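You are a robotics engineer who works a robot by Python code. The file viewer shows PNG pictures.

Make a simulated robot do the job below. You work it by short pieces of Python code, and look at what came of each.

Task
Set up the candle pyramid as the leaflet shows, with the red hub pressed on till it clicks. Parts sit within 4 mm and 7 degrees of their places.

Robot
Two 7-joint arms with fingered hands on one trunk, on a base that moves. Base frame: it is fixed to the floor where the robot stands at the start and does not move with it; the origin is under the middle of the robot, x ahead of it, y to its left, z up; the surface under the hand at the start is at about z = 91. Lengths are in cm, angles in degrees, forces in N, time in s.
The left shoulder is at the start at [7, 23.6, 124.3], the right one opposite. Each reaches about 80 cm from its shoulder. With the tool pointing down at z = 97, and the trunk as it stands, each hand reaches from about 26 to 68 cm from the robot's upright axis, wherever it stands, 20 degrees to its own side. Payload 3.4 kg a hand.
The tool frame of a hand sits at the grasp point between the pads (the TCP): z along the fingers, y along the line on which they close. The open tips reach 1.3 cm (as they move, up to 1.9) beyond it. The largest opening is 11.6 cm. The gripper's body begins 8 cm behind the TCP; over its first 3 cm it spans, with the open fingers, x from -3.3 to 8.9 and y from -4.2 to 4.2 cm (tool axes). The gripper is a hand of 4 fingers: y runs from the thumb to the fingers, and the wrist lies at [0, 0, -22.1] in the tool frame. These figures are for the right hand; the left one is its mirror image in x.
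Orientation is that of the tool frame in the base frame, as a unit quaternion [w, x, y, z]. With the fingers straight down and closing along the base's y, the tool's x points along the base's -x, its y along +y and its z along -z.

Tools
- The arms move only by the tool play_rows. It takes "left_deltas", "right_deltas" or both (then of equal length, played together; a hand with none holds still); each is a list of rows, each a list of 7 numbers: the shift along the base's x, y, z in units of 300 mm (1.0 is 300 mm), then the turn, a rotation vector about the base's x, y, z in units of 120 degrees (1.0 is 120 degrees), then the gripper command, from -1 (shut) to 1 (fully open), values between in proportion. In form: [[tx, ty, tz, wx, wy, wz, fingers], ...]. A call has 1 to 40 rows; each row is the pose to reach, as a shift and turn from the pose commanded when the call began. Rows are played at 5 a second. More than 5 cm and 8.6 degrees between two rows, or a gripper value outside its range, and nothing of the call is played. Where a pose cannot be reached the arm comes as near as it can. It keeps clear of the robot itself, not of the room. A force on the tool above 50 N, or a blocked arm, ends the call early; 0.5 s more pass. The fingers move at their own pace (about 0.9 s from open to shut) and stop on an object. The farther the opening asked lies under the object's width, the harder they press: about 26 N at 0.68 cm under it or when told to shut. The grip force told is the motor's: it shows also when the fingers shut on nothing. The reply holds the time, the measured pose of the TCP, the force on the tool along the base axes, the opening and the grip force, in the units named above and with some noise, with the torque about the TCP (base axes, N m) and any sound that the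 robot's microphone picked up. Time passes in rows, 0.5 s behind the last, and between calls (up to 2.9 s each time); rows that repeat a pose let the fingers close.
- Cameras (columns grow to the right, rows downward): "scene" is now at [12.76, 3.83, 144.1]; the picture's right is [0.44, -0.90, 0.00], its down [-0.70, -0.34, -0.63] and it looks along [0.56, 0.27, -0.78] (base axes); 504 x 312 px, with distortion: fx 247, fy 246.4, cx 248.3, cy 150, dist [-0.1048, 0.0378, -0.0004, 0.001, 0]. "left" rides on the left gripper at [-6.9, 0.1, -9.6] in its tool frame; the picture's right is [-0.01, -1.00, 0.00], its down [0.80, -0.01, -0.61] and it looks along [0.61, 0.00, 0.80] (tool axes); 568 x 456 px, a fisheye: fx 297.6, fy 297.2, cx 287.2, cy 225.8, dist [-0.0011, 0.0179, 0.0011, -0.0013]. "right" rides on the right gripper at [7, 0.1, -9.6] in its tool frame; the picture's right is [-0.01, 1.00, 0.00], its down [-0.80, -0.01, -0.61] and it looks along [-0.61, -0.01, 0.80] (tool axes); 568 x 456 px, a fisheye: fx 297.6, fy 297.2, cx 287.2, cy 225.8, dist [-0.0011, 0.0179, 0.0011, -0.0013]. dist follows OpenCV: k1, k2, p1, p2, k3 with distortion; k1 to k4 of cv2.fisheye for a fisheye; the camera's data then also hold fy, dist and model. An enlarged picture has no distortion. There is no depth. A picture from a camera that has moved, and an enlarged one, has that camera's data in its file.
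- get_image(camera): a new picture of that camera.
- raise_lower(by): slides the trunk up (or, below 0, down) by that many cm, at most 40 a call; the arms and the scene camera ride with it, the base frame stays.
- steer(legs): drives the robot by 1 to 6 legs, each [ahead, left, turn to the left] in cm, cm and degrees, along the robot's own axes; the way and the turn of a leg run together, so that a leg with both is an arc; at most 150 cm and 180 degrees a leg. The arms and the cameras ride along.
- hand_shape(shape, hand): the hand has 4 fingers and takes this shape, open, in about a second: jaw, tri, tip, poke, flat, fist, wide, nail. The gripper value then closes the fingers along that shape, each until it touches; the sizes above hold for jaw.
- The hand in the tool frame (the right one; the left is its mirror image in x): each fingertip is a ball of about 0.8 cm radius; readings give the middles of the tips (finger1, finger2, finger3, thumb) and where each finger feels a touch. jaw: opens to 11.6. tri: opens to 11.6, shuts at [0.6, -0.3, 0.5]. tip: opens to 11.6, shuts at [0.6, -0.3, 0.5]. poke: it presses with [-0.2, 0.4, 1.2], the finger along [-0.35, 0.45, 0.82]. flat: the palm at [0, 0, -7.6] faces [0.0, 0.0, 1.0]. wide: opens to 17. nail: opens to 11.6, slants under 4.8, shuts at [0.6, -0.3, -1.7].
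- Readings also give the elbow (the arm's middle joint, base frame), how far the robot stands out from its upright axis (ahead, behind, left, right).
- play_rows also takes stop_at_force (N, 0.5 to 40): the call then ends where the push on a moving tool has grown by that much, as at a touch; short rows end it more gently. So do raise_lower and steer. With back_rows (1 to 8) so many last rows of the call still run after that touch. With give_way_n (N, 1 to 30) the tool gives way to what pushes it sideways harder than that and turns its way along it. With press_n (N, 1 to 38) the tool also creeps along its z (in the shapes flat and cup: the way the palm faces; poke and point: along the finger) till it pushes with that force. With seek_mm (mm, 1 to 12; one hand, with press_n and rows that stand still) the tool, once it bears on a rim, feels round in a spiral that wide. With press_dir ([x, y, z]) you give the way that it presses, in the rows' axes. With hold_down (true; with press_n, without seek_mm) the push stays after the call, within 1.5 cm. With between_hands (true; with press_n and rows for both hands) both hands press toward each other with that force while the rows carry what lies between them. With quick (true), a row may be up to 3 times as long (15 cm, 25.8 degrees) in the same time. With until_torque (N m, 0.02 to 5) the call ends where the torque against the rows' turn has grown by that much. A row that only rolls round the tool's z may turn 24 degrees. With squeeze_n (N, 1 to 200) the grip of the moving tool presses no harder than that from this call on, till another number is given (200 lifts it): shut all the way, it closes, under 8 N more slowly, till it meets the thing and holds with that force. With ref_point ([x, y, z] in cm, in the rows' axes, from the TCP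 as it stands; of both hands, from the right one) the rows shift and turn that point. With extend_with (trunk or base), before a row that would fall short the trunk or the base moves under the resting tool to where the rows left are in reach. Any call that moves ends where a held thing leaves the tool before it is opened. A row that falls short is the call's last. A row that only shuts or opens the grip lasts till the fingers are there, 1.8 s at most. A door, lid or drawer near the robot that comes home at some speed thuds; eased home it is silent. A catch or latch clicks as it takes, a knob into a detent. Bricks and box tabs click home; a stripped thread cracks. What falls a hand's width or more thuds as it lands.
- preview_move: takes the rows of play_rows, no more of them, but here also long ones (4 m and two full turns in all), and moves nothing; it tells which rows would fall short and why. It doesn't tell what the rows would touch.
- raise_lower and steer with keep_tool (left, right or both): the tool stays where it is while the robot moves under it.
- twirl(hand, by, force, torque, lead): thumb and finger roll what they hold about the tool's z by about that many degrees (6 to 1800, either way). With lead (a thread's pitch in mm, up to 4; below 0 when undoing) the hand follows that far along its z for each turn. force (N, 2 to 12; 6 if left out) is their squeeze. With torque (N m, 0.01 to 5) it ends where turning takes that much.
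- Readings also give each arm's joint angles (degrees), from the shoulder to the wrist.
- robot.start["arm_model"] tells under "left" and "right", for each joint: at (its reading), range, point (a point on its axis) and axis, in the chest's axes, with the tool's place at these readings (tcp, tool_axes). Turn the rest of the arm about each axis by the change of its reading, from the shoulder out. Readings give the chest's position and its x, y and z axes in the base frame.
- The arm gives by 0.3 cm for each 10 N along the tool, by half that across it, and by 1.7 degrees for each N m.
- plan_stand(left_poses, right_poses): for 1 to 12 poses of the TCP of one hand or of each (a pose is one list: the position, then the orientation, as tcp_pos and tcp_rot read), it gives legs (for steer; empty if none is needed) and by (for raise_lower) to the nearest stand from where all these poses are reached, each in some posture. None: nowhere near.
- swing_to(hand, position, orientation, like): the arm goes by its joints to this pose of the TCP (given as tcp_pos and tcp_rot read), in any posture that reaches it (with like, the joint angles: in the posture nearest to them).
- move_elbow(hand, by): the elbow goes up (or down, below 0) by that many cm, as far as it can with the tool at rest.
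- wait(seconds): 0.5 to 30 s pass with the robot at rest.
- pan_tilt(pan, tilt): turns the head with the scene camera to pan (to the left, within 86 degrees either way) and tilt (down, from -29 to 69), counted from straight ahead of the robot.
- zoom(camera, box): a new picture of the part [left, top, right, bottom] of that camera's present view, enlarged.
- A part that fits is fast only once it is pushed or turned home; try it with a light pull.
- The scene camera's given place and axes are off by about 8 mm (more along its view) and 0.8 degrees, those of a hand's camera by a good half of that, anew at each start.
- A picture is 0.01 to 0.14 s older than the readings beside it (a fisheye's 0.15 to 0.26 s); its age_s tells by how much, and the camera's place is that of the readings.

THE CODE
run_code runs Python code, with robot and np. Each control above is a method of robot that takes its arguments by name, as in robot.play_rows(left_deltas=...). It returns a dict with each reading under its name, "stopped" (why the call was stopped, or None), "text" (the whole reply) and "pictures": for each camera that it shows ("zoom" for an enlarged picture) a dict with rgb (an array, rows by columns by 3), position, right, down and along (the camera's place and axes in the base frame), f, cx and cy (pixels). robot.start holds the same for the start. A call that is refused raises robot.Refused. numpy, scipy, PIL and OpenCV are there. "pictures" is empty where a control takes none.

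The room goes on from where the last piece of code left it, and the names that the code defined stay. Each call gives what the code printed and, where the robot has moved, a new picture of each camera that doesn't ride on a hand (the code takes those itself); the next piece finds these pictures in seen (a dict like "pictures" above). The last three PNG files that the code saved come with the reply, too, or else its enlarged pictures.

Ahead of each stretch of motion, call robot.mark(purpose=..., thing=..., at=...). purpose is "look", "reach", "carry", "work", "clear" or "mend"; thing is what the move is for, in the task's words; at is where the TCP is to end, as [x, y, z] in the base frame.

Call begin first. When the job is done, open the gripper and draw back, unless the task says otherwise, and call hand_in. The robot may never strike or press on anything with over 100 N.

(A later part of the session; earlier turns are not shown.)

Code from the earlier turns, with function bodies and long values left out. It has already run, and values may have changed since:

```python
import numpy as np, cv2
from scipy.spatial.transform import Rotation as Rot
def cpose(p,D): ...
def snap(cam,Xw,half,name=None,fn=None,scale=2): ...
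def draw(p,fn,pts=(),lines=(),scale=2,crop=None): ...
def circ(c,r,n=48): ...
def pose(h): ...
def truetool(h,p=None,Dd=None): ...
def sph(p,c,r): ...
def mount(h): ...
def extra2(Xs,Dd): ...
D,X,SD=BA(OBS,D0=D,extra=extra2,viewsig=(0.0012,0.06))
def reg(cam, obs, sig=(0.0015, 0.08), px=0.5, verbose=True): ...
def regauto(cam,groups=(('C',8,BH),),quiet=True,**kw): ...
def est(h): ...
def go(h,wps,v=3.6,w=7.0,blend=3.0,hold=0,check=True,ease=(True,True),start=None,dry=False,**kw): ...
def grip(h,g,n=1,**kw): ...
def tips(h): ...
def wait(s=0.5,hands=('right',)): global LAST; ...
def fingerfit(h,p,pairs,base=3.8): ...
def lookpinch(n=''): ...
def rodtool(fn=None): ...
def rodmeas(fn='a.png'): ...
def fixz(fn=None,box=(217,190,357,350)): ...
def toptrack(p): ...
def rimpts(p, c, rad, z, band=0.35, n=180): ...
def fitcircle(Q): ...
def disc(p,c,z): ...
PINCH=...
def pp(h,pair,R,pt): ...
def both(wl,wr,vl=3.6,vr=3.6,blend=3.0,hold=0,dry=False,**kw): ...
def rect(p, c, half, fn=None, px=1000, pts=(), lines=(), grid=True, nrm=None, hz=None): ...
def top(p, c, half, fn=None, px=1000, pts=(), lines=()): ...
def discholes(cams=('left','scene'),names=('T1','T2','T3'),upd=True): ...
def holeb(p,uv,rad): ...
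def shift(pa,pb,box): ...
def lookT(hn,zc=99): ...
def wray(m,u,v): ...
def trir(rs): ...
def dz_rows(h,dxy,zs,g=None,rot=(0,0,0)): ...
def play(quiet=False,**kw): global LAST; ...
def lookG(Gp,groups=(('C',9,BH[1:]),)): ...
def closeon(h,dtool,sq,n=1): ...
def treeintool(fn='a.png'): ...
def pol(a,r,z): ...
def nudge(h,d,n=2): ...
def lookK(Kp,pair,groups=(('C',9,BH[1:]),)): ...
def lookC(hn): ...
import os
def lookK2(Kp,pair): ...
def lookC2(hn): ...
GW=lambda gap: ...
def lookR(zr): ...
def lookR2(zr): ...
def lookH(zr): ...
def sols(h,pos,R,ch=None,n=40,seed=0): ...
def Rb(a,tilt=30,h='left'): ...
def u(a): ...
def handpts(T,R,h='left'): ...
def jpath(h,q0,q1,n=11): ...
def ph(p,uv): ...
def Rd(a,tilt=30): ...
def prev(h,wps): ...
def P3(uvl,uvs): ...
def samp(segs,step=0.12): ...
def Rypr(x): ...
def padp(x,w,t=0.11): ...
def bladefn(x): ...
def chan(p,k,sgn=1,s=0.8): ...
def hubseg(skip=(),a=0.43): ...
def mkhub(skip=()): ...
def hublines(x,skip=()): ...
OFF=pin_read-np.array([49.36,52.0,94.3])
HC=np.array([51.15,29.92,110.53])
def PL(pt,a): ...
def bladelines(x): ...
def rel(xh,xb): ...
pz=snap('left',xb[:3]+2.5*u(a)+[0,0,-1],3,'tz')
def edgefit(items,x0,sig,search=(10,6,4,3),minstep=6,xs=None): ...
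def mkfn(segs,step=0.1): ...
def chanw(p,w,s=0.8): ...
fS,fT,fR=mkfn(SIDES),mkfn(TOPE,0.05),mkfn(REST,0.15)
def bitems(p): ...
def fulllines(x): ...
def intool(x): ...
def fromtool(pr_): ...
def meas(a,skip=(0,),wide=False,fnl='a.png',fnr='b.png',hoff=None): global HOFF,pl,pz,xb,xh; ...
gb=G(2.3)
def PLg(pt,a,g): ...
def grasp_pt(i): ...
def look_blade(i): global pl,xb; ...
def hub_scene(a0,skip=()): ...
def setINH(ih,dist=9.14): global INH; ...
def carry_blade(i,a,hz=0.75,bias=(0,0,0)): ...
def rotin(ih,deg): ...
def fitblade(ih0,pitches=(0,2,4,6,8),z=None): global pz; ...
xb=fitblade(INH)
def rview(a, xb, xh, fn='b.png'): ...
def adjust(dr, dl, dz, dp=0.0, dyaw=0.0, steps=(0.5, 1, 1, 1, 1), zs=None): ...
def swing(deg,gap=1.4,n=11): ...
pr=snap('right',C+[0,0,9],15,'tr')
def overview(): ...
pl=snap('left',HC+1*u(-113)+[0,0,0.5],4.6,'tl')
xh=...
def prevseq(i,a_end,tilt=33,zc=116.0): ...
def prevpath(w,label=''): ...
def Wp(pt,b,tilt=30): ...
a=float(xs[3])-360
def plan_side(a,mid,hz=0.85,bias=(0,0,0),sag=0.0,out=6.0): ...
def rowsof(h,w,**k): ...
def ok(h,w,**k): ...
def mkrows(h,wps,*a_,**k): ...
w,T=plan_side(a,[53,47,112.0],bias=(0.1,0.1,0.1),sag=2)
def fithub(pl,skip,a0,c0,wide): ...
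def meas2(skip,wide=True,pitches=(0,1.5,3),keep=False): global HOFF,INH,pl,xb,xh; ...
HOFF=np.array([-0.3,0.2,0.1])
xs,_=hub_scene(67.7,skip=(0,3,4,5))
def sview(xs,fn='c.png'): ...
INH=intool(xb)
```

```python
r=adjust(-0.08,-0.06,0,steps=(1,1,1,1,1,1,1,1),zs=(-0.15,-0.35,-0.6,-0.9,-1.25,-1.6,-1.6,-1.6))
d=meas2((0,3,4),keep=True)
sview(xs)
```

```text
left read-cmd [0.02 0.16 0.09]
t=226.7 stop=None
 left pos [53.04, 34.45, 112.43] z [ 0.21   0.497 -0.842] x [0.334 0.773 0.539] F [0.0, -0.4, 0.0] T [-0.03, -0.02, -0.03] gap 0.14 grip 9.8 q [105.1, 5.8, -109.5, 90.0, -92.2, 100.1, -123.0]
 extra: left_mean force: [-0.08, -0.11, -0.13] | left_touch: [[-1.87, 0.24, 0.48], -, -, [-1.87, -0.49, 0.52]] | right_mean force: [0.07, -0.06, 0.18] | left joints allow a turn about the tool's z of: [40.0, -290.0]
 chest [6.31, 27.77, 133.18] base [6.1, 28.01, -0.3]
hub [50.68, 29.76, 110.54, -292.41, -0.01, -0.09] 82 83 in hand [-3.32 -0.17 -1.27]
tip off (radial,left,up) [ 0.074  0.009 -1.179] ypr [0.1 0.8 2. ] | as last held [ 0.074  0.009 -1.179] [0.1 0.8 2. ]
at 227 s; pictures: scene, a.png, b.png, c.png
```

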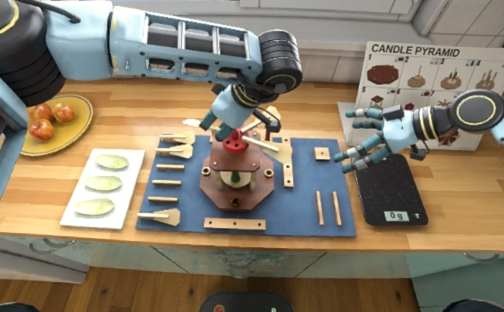

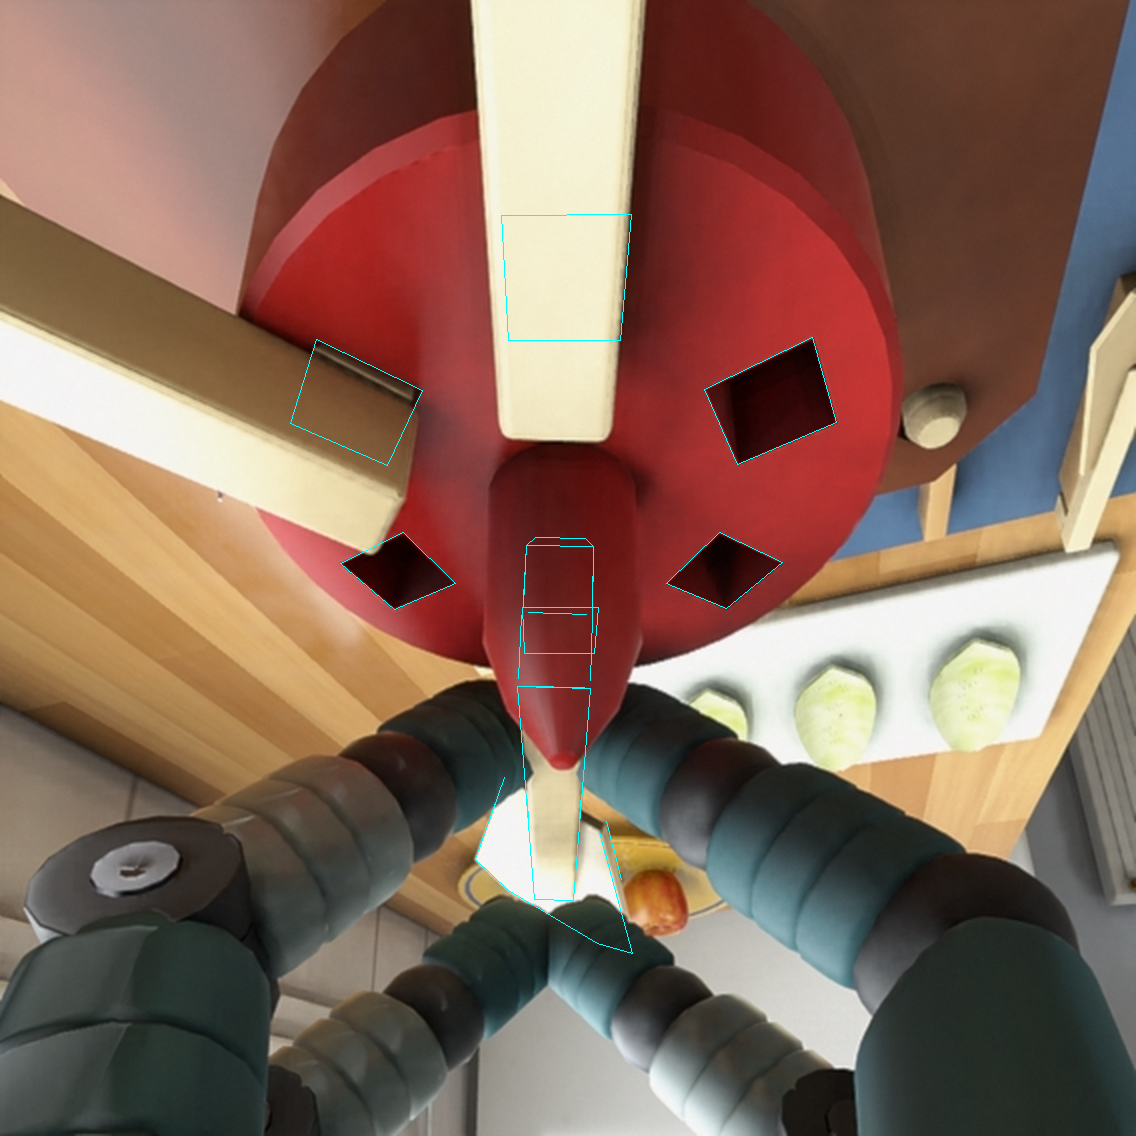

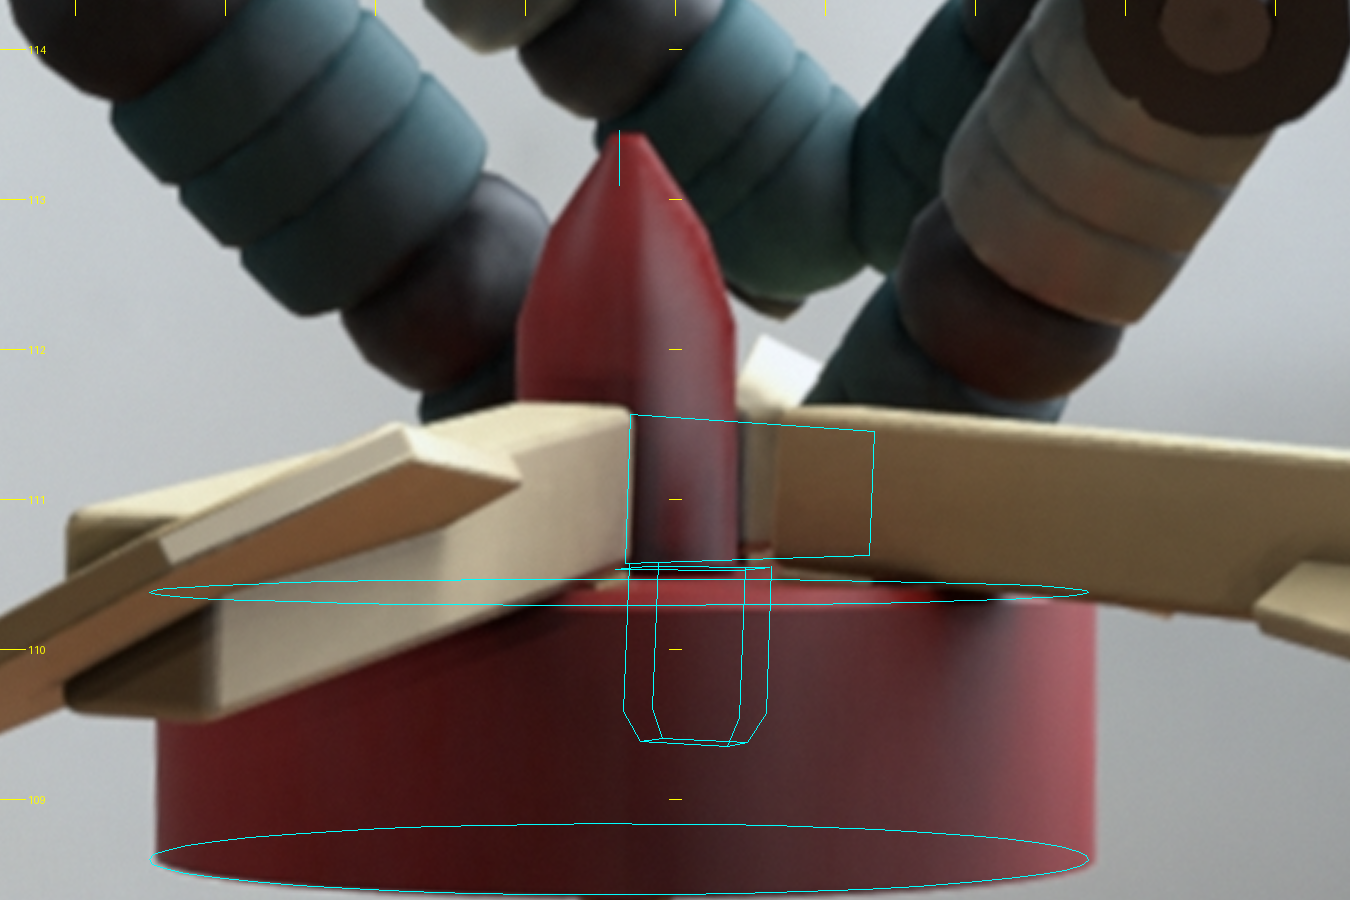

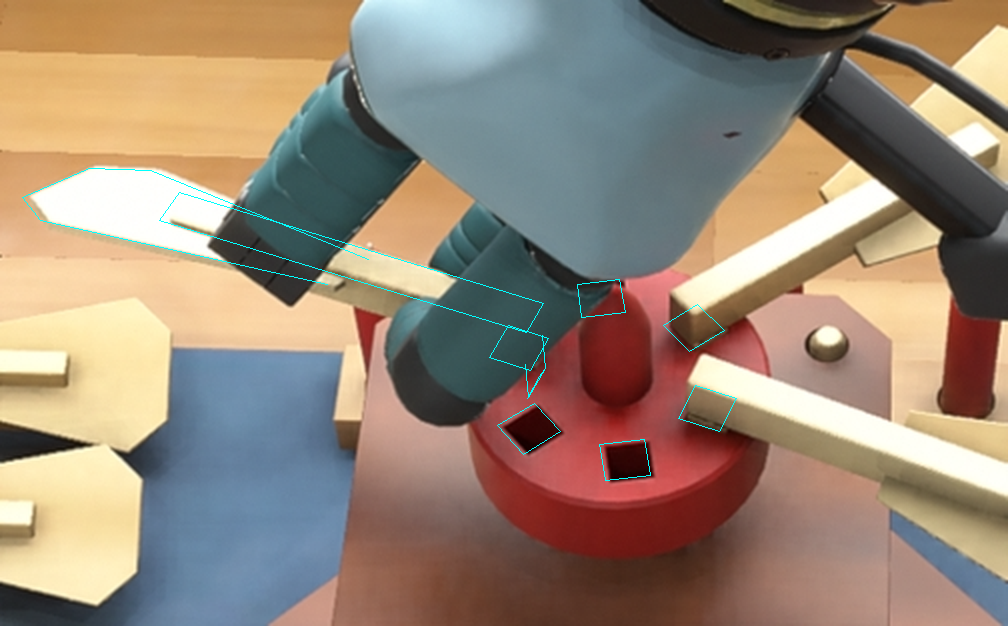

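```python
def to_blade(i,via,a_from):
    p0,R0=pose('left'); pin0=p0+R0@PINCH['left','n']-OFF; gp=grasp_pt(i)+[0.08,0,0]
    robot.mark(purpose="clear", thing="blade", at=(p0+[0,0,4]).round(1).tolist())
    grip('left',gb,n=1)
    robot.mark(purpose="reach", thing="blade", at=PLg(gp,-92.6,gb)[0].round(1).tolist())
    st=pin0+[0,0,via[2]-pin0[2]]; via=np.array(via,float); en=gp+[0,0,7]
    w=[(p0+[0,0,via[2]-pin0[2]],R0,gb)]; da=-92.6-a_from
    L1=np.linalg.norm(via-st); L2=np.linalg.norm(en-via); f=L1/(L1+L2)
    for s in (0.5,1): w.append(PLg(st+(via-st)*s,a_from+da*f*s,gb))
    for s in (0.5,1): w.append(PLg(via+(en-via)*s,a_from+da*(f+(1-f)*s),gb))
    w.append(PLg(gp,-92.6,gb))
    return go('left',w,v=3.0,w=8.0,blend=2.0,hold=3)
r=to_blade(1,[44,47,114.8],a)
ih=look_blade(1)
xs,ps=hub_scene(127.7,skip=(5,2,3)); draw(ps,'c.png',lines=hublines(xs))
```

```text
left read-cmd [0.02 0.16 0.1 ]
t=227.9 stop=None
 left pos [53.04, 34.45, 112.44] z [ 0.21   0.497 -0.842] x [0.334 0.773 0.539] F [-0.2, -0.5, 0.9] T [-0.03, 0.0, 0.01] gap 2.25 grip 0.2 q [105.1, 5.8, -109.5, 90.0, -92.2, 100.1, -123.0]
 extra: left_mean force: [-0.02, 0.32, -0.02] | right_mean force: [-0.23, 0.06, 0.05] | left joints allow a turn about the tool's z of: [40.0, -290.0]
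 chest [6.31, 27.77, 133.18] base [6.1, 28.01, -0.3]
  left read-cmd [-0.05  0.09 -0.17]
t=235.7 stop=None
 left pos [39.51, 51.06, 95.3] z [-0.026 -0.496 -0.868] x [-0.049 -0.867  0.496] F [0.2, -0.6, 0.3] T [0.03, 0.02, 0.04] gap 2.34 grip 0.0 q [90.2, 79.7, -126.9, 119.1, -76.7, 42.6, 20.1]
 extra: left_mean force: [0.15, -0.09, -0.25] | right_mean force: [-0.22, 0.1, 0.27] | left joints allow a turn about the tool's z of: [190.0, -150.0]
 chest [6.1, 27.92, 133.06] base [6.1, 28.01, -0.3]
blade [ 3.977e+01  5.446e+01  9.489e+01 -9.248e+01  1.300e-01  7.000e-02] 93 100 in hand [-3.25 -0.05 -1.27] ref [-3.32 -0.17 -1.27] ypr in hand [-0.4 -3.5 -1.7]
hub by scene [ 5.1130e+01  2.9880e+01  1.1048e+02  1.2786e+02  6.0000e-02 -7.0000e-02] 75 76
at 236 s; pictures: scene, a.png, b.png, c.png
```

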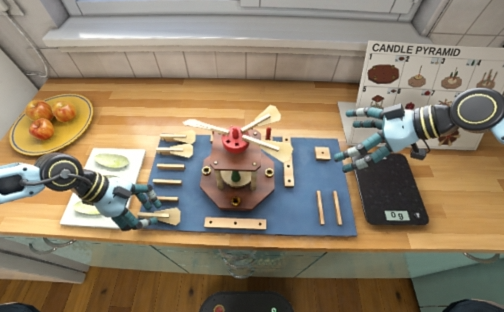

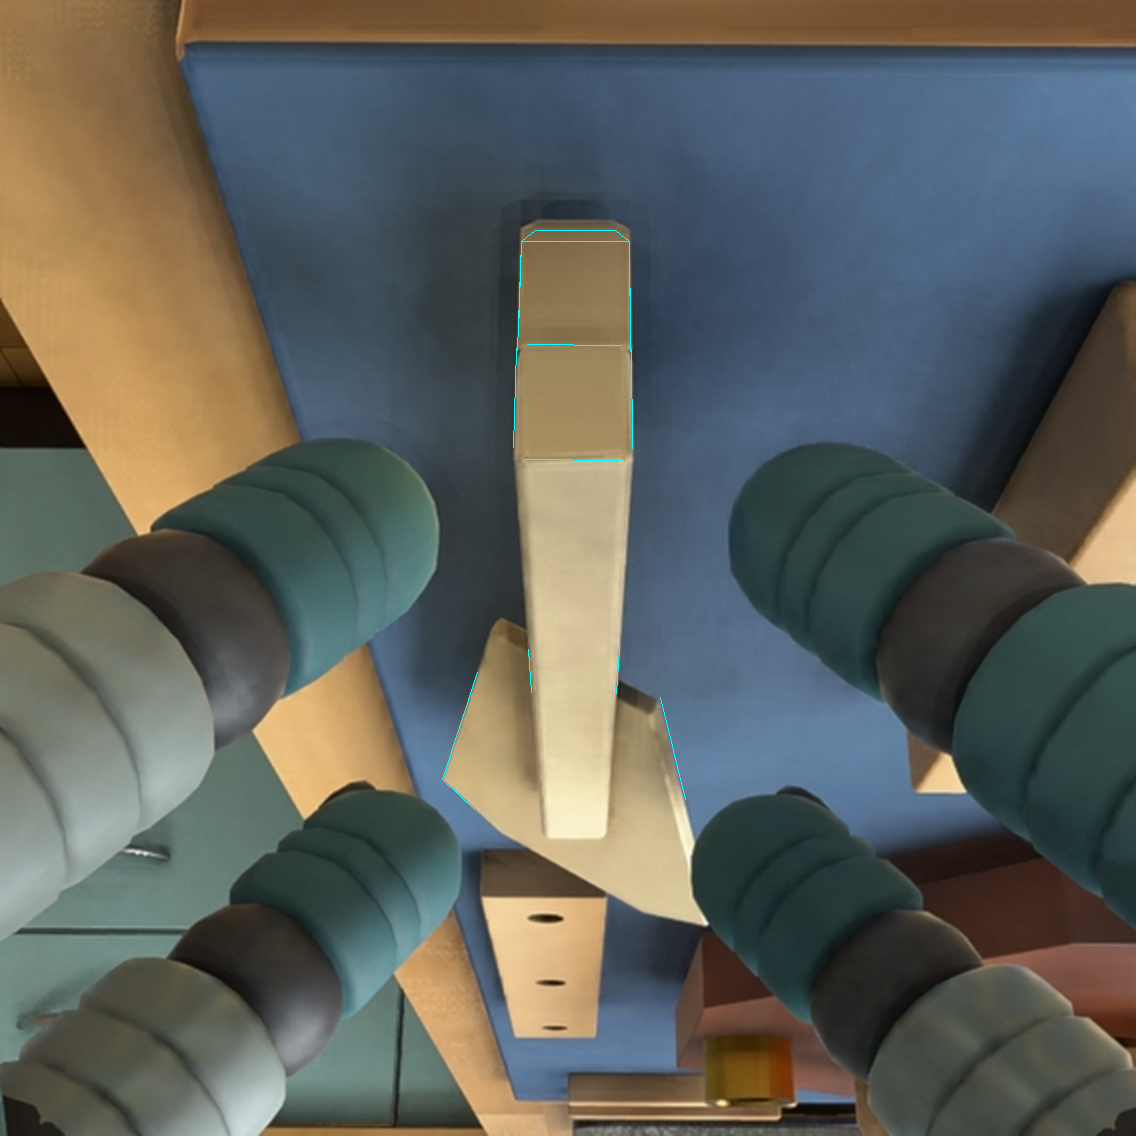

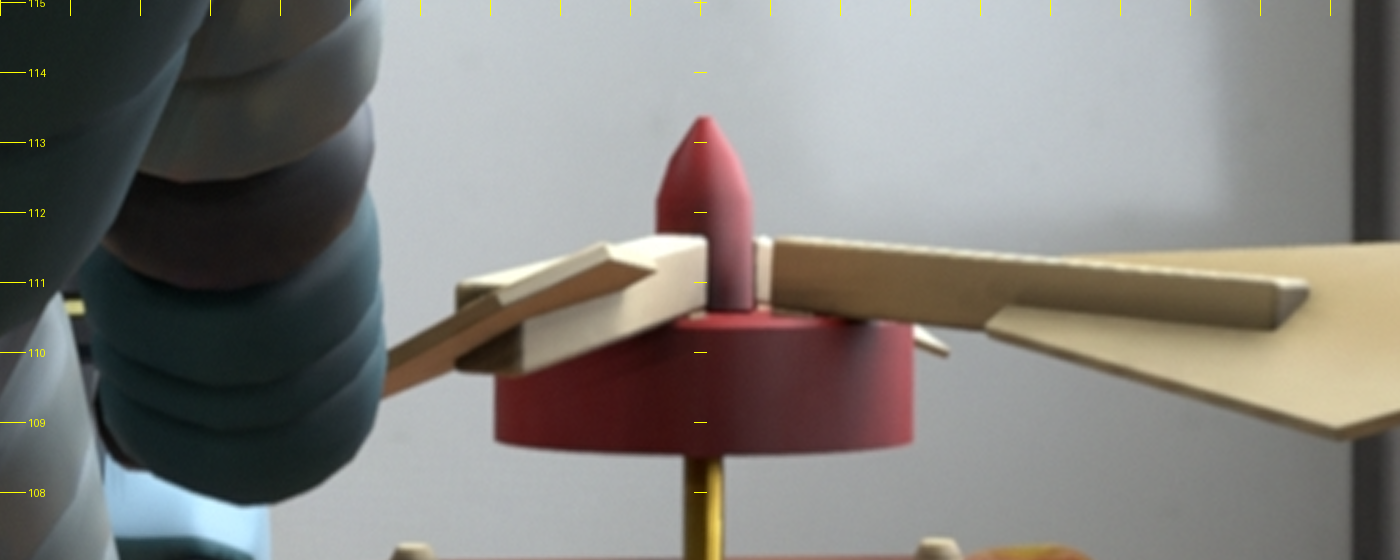

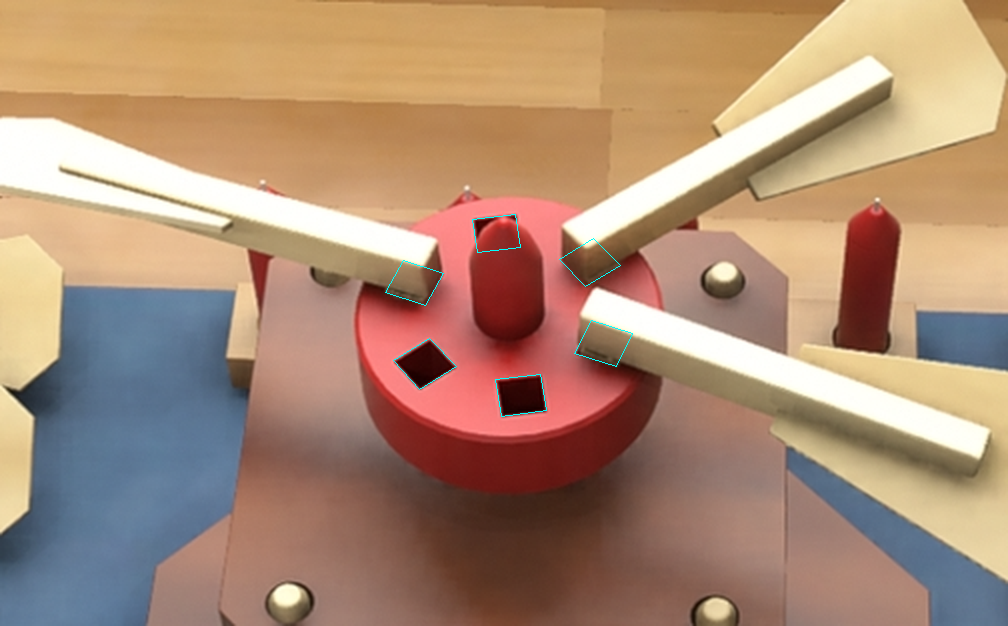

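```python
r=closeon('left',(0.11,0.05,-0.19),10)
ih=look_blade(1); os.remove('b.png'); setINH(ih)
a=float(xs[3])-360
w,T=plan_side(a,[41.5,44,112.5],bias=(-0.15,-0.1,0.1),sag=2,out=4)
print(ok('left',w+[(w[-1][0]-[0,0,2.1],w[-1][1],-1)],v=3.0,blend=2.0))
w2,_=plan_side(a,[41.5,44,112.5],bias=(-0.15,-0.1,0.1),sag=6,out=4); print(ok('left',w2,v=3.0,blend=2.0))
```

```text
left read-cmd [ 0.05  0.11 -0.04]
t=237.2 stop=None
 left pos [39.56, 51.09, 95.65] z [-0.026 -0.496 -0.868] x [-0.049 -0.867  0.496] F [-0.6, -0.3, -0.1] T [0.03, 0.02, -0.02] gap 0.26 grip 9.0 q [90.5, 80.0, -126.7, 119.4, -76.7, 43.0, 20.3]
 extra: left_touch: [[-1.89, 0.58, 0.46], -, -, [-1.89, -0.13, 0.51]] | left joints allow a turn about the tool's z of: [190.0, -150.0]
 chest [6.1, 27.93, 133.06] base [6.1, 28.01, -0.3]
[[-1.88, 1.31, 0.48], [1.91, 0.71, 0.54], [1.91, -0.72, 0.54], [-1.91, -0.94, 0.47]]
blade [ 39.7   54.74  94.91 -92.12  -0.63   0.61] 67 95 in hand [-3.57  0.06 -1.35] ref [-3.32 -0.17 -1.27] ypr in hand [ 0.2 -4.2 -1.2]
(29, 'ok')
(29, 'ok')
at 237 s; pictures: scene, a.png
```

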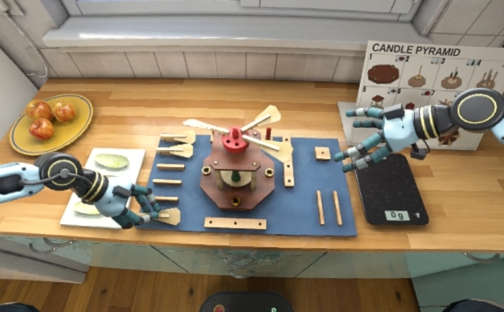

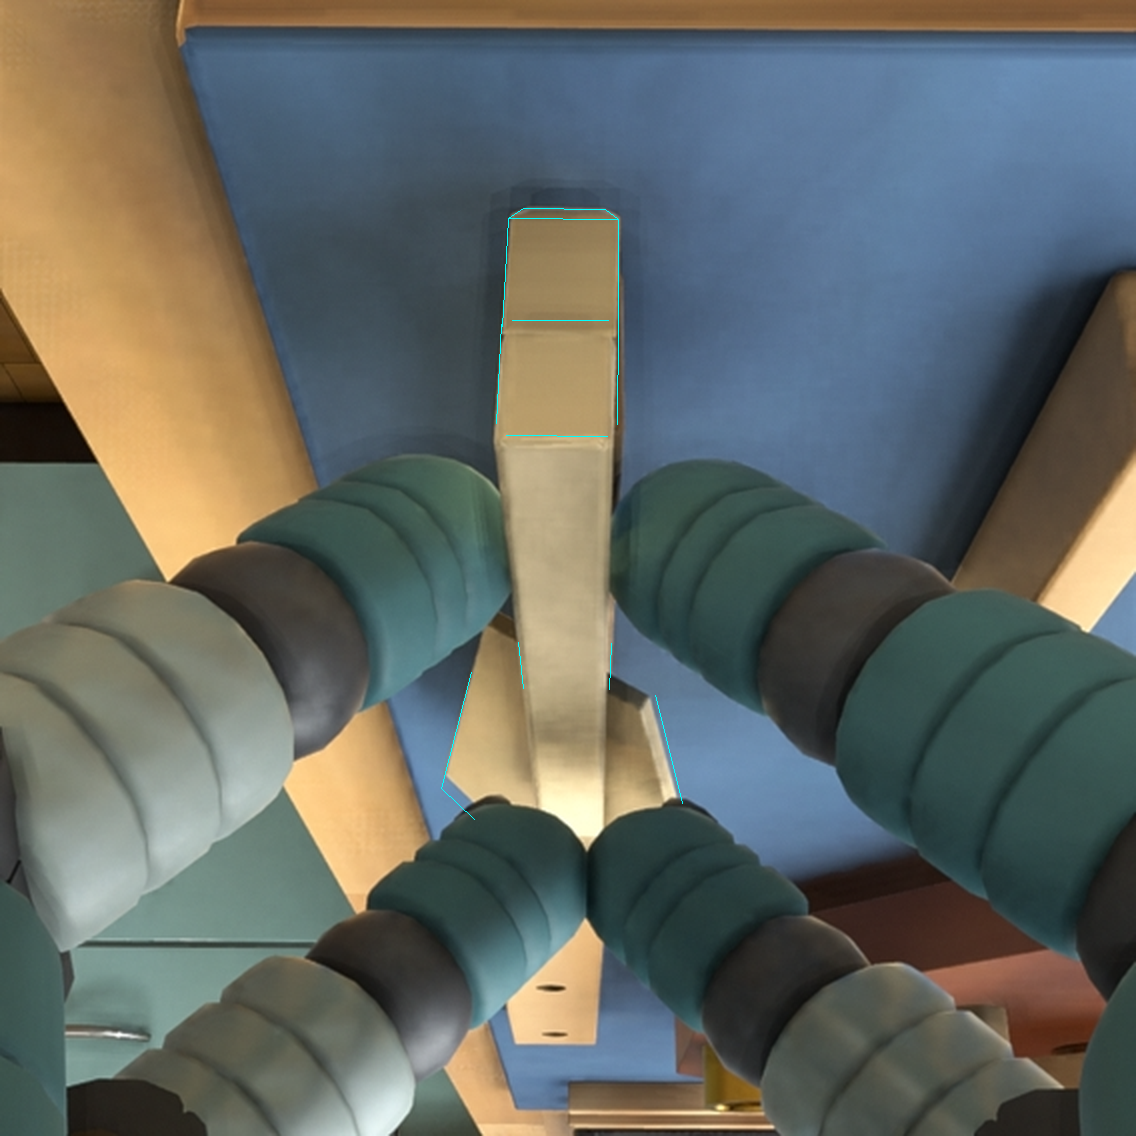

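```python
setINH((np.array([-3.42,0.06,-1.1]),ih[1]))
w,T=plan_side(a,[41.5,44,112.8],bias=(-0.15,-0.1,0.15),sag=2,out=4)
robot.mark(purpose="carry", thing="blade", at=(T-[0,0,2.1]).round(1).tolist())
r=go('left',w,v=3.0,w=8.0,blend=2.0,hold=3)
HOFF=np.array([-0.2,-0.2,0.1])
d=meas2((0,2,3,5),pitches=(0,2,4,6,8))
sview(xs)
```

```text
left read-cmd [-0.04  0.01  0.1 ]
t=244.0 stop=None
 left pos [47.87, 33.8, 114.84] z [-0.327  0.419 -0.847] x [-0.527  0.663  0.531] F [-0.4, -0.1, 0.5] T [-0.01, 0.01, 0.01] gap 0.32 grip 9.8 q [107.7, 2.6, -113.5, 73.7, -59.2, 105.8, -77.6]
 extra: left_mean force: [0.09, -0.01, -0.2] | left_touch: [[-1.87, 0.58, 0.47], -, -, [-1.9, -0.26, 0.33]] | right_mean force: [-0.13, 0.02, 0.15] | left joints allow a turn about the tool's z of: [90.0, -270.0]
 chest [6.4, 27.71, 133.32] base [6.1, 28.01, -0.3]
[(74, 2, np.float64(-1.3)), (73, 4, np.float64(1.5)), (61, 6, np.float64(2.4)), (54, 8, np.float64(4.0)), (53, 4, np.float64(1.7)), (46, 2, np.float64(-1.2))]
hub [51.01, 29.55, 110.6, -232.15, 0.06, 0.14] 56 56 in hand [-3.25  0.05 -1.05]
tip off (radial,left,up) [ 0.529 -0.124  1.071] ypr [ 0.6 -1.4  0.2] | as last held [ 0.385 -0.116  1.066] [ 1.7 -3.   0.5]
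at 244 s; pictures: scene, a.png, b.png, c.png
```

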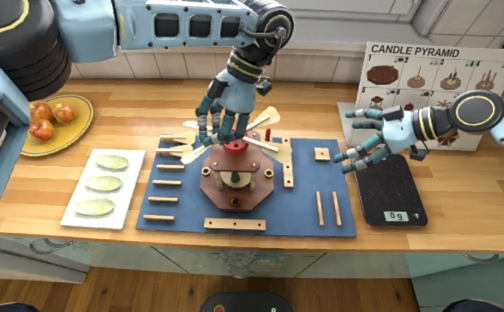

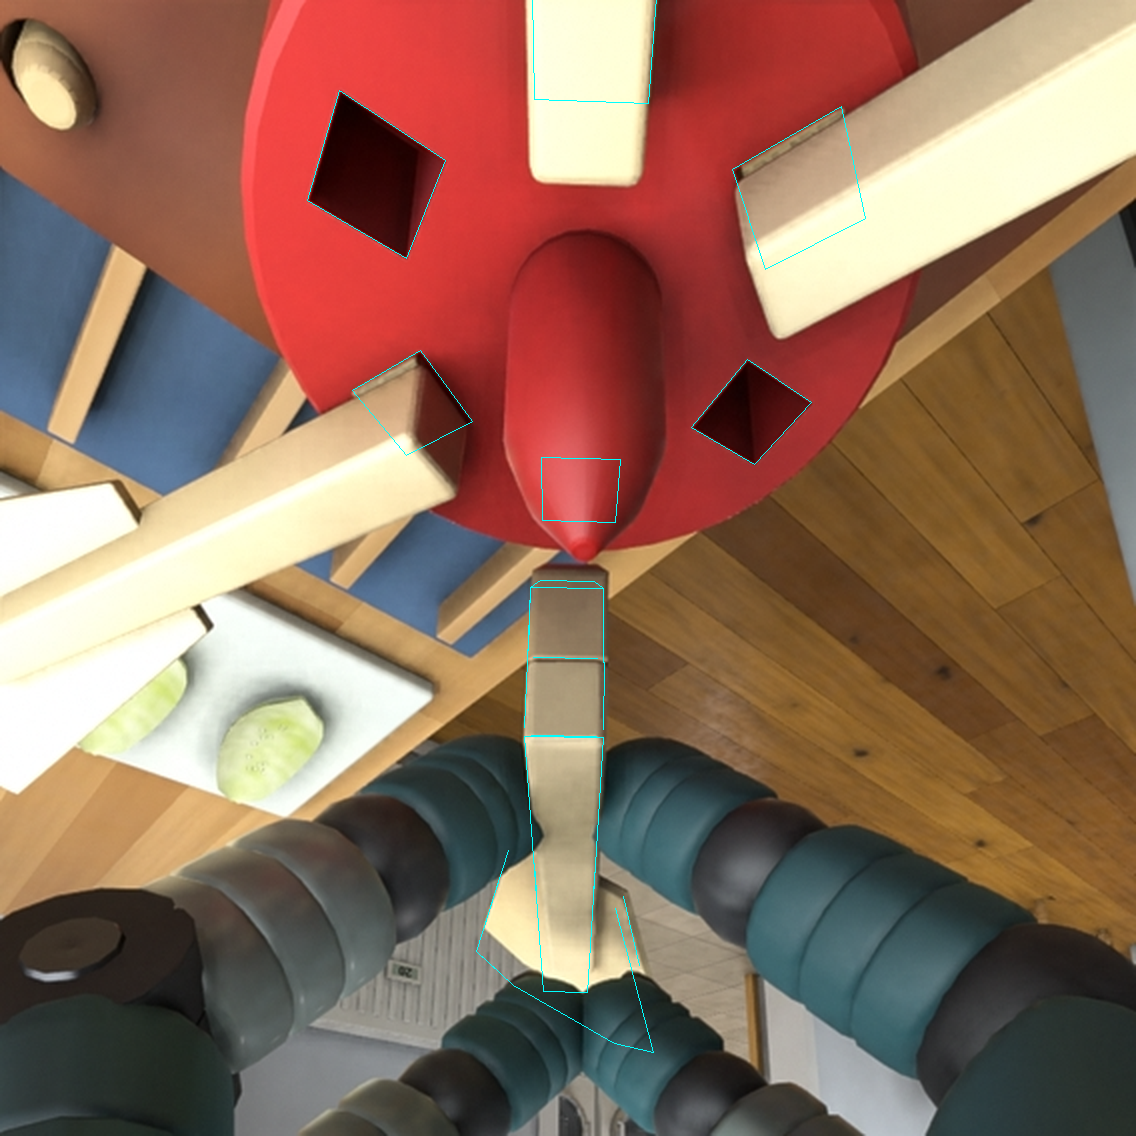

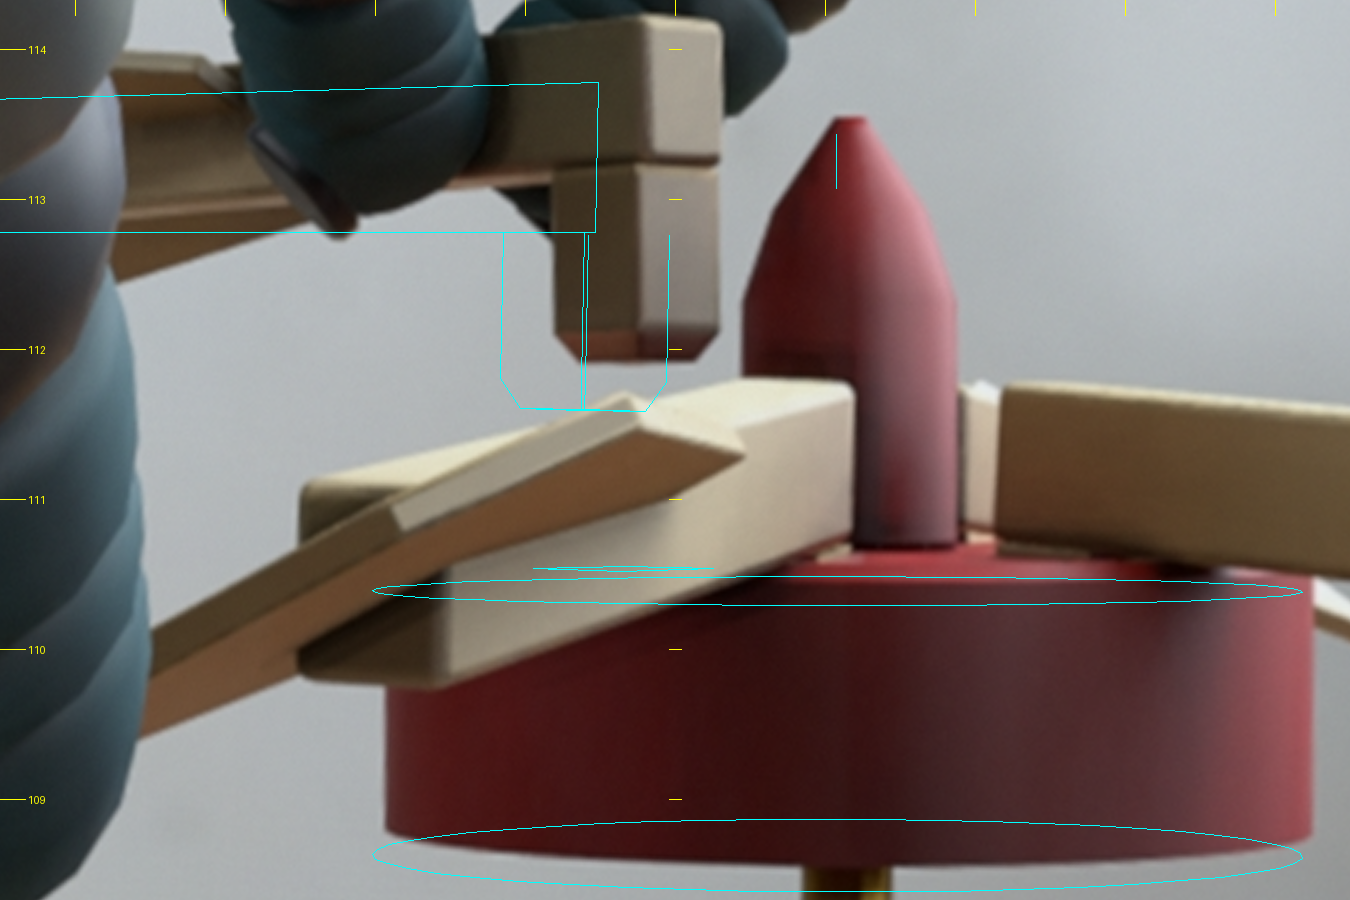

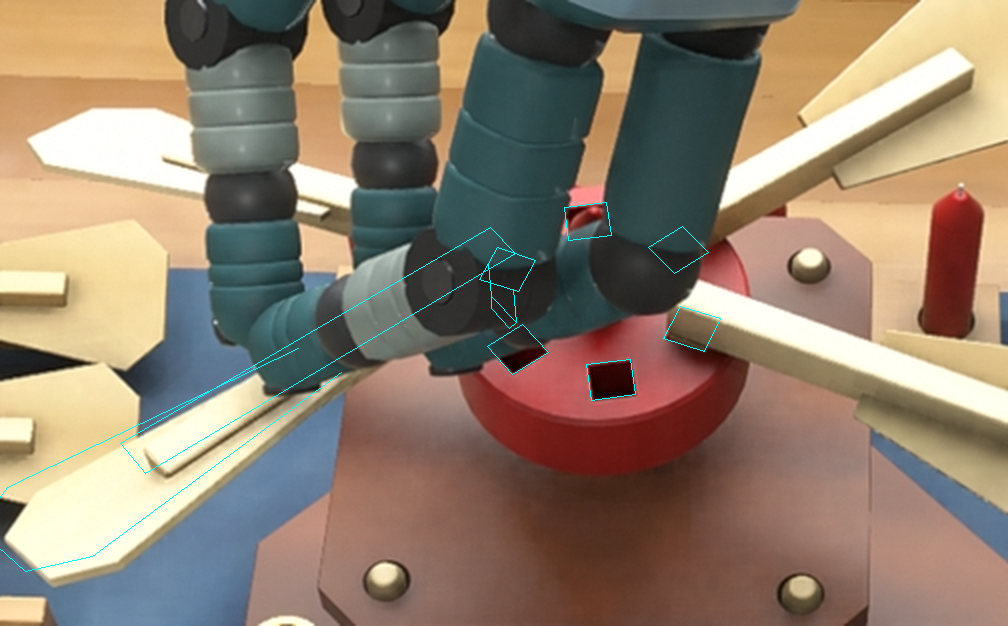

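```python
ZS,ZT=-2.1,-2.3
PEGL=[[(.1,-.4,-1),(.1,-.4,ZS),(.2,-.3,ZT),(.2,.3,ZT),(.1,.4,ZS),(.1,.4,-1)],[(.1,-.4,ZS),(.1,.4,ZS)]]
def comp(xa,xr): # hub pose with a pose relative to it
    Ra=Rypr(xa); return np.array([*(xa[:3]+Ra@xr[:3]),*Rot.from_matrix(Ra@Rypr(xr)).as_euler('ZYX',degrees=True)])
def relpose(xa,xb_): Ra=Rypr(xa); return np.array([*(Ra.T@(xb_[:3]-xa[:3])),*Rot.from_matrix(Ra.T@Rypr(xb_)).as_euler('ZYX',degrees=True)])
def hub_right(pr,yaw):
    cam=cpose(pr,D)[1]; e=(HC-cam)*[1,1,0]; L=np.linalg.norm(e); e/=L; f=np.array([-e[1],e[0],0]); Z=np.array([0,0,1.])
    def tang(r,s): al=np.arcsin(r/L); return r*(s*f*np.cos(al)-e*np.sin(al))
    S=[(tang(3,s)-1.7*Z,tang(3,s)-0.9*Z,-s*f) for s in (1,-1)]+[(tang(.69,s)+1.15*Z,tang(.69,s)+1.6*Z,-s*f) for s in (1,-1)]
    for th in range(-70,70,10):
        if abs(th+5)<10: continue
        A_=3*(-e*np.cos(np.radians(th))+f*np.sin(np.radians(th)))-1.8*Z; B_=3*(-e*np.cos(np.radians(th+10))+f*np.sin(np.radians(th+10)))-1.8*Z; S.append((A_,B_,Z))
    SS=samp(S,0.1); fn=lambda x:tuple(v+HC+x[0]*f+x[1]*Z for v in SS)
    x_,i_=edgefit([(pr,chanw(pr,(1,-1,0)),fn)],[0,0],[.3,.3],search=(20,10,5,3))
    return np.array([*(HC+x_[0]*f+x_[1]*Z),yaw,0,0]),i_
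def joint(xr0,xh_,xs_=None,sig=(.3,.3,.3,1.5,3,1.5),search=(14,8,5,3)):
    global pr,xhr,pz,ps
    xb0=comp(xh_,xr0); pz=snap('left',xb0[:3]+Rypr(xb0)@[2.5,0,-1],3,'tz')
    pr=snap('right',HC+1.5*u(a)+[0,0,1.0],5,'tr'); xhr,ir=hub_right(pr,xh_[3])
    cam=cpose(pr,D)[1]; xq=comp(xhr,xr0); vb=Rypr(xq).T@(xq[:3]-cam); vb[2]=0; vb/=np.linalg.norm(vb); fb=np.array([-vb[1],vb[0],0])
    cs=[np.array([x,y,0.]) for x in (.1,.9) for y in (-.4,.4)]; cs.sort(key=lambda c:c@fb); Z=np.array([0,0,1.]); ct=lambda c:np.array([.5,0,0])+(c-[.5,0,0])*0.75+ZT*Z
    RS=[(cs[0]-1.45*Z,cs[0]+ZS*Z,fb),(cs[-1]-1.45*Z,cs[-1]+ZS*Z,-fb),(ct(cs[0]),ct(cs[-1]),Z)]
    def wrap(f_,xa): return lambda x:f_(comp(xa,x))
    items=[(pz,chanw(pz,(0,1,0)),wrap(fT,xh_)),(pz,chanw(pz,(0,1,0)),wrap(fR,xh_)),(pz,chanw(pz,(0,1,0)),wrap(fS,xh_)),(pz,chanw(pz,(1,0,-1)),wrap(fS,xh_)),(pr,chanw(pr,(0,0,-1)),wrap(mkfn(RS,0.03),xhr))]
    if xs_ is not None:
        xq=comp(xs_,xr0); ps=snap('scene',xq[:3]+Rypr(xq)@[5,0,0],8,'ts')
        PS=[(padp(6.5,-1.41),padp(9.75,-2.1),(0,1,0)),(padp(9.75,-2.1),padp(10.7,-1.25),(-1,1,0)),(padp(10.7,-1.25),padp(10.7,1.25),(-1,0,0)),(padp(10.7,1.25),padp(9.75,2.1),(-1,-1,0)),(padp(6.5,1.41),padp(9.75,2.1),(0,-1,0))]
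        items.append((ps,chanw(ps,(0,1,0)),wrap(mkfn(PS,0.25),xs_)))
    x_,i_=edgefit(items,xr0,sig,search=search)
    return x_,i_,ir
def tipoff(xr): return xr[:3]+Rypr(xr)@[0.5,0,ZT]-[2,0,0]
def show(xr,xs_=None):
    global xb
    xb=comp(xh,xr); draw(pz,'a.png',lines=bladelines(xb)+fulllines(xb))
    xq=comp(xhr,xr); R=Rypr(xq); H_=xhr[:3]
    box=[[(x,y,-1.0),(x,y,ZS),(0.5+(x-0.5)*0.75,y*0.75,ZT)] for x in (0.1,0.9) for y in (-.4,.4)]+[[(.2,-.3,ZT),(.8,-.3,ZT),(.8,.3,ZT),(.2,.3,ZT),(.2,-.3,ZT)],[(0,.4,0),(8,.4,0),(8,.4,-1),(0,.4,-1),(0,.4,0)]]
    L=[np.array(l,float)@R.T+xq[:3] for l in box]+[circ(H_-[0,0,1.8],3.0),[H_+[0,0,2.5],H_+[0,0,2.85]]]+hublines(xhr,(1,2,3,4,5))
    rect(pr,HC+1.5*u(a)+[0,0,0.8],4.5,'b.png',hz=3,px=1350,lines=L)
    if xs_ is not None: draw(ps,'c.png',lines=hublines(xs_)+fulllines(comp(xs_,xr)))
    print('tip (radial,left,up)',tipoff(xr).round(3),'ypr',xr[3:].round(1),'in hand',intool(xb)[0].round(2))
xr0=relpose(xh,xb); xr0[0]-=0.25; xr0[2]+=0.3; xr0[4]=2; xr0[3]=1.5
xr,i_,ir=joint(xr0,xh,xs); print(i_,ir); show(xr,xs)
```

```text
{'n': 179, 'inl': 170, 'med': 0.22, 'sd': [0.007, 0.004, 0.004, 0.03, 0.078, 0.153]} {'n': 82, 'inl': 76, 'med': 0.4, 'sd': [0.005, 0.003]}
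tip (radial,left,up) [ 0.08  -0.09   1.225] ypr [1.4 2.4 0.6] in hand [-3.36  0.03 -1.45]
at 244 s; pictures: a.png, b.png, c.png
```

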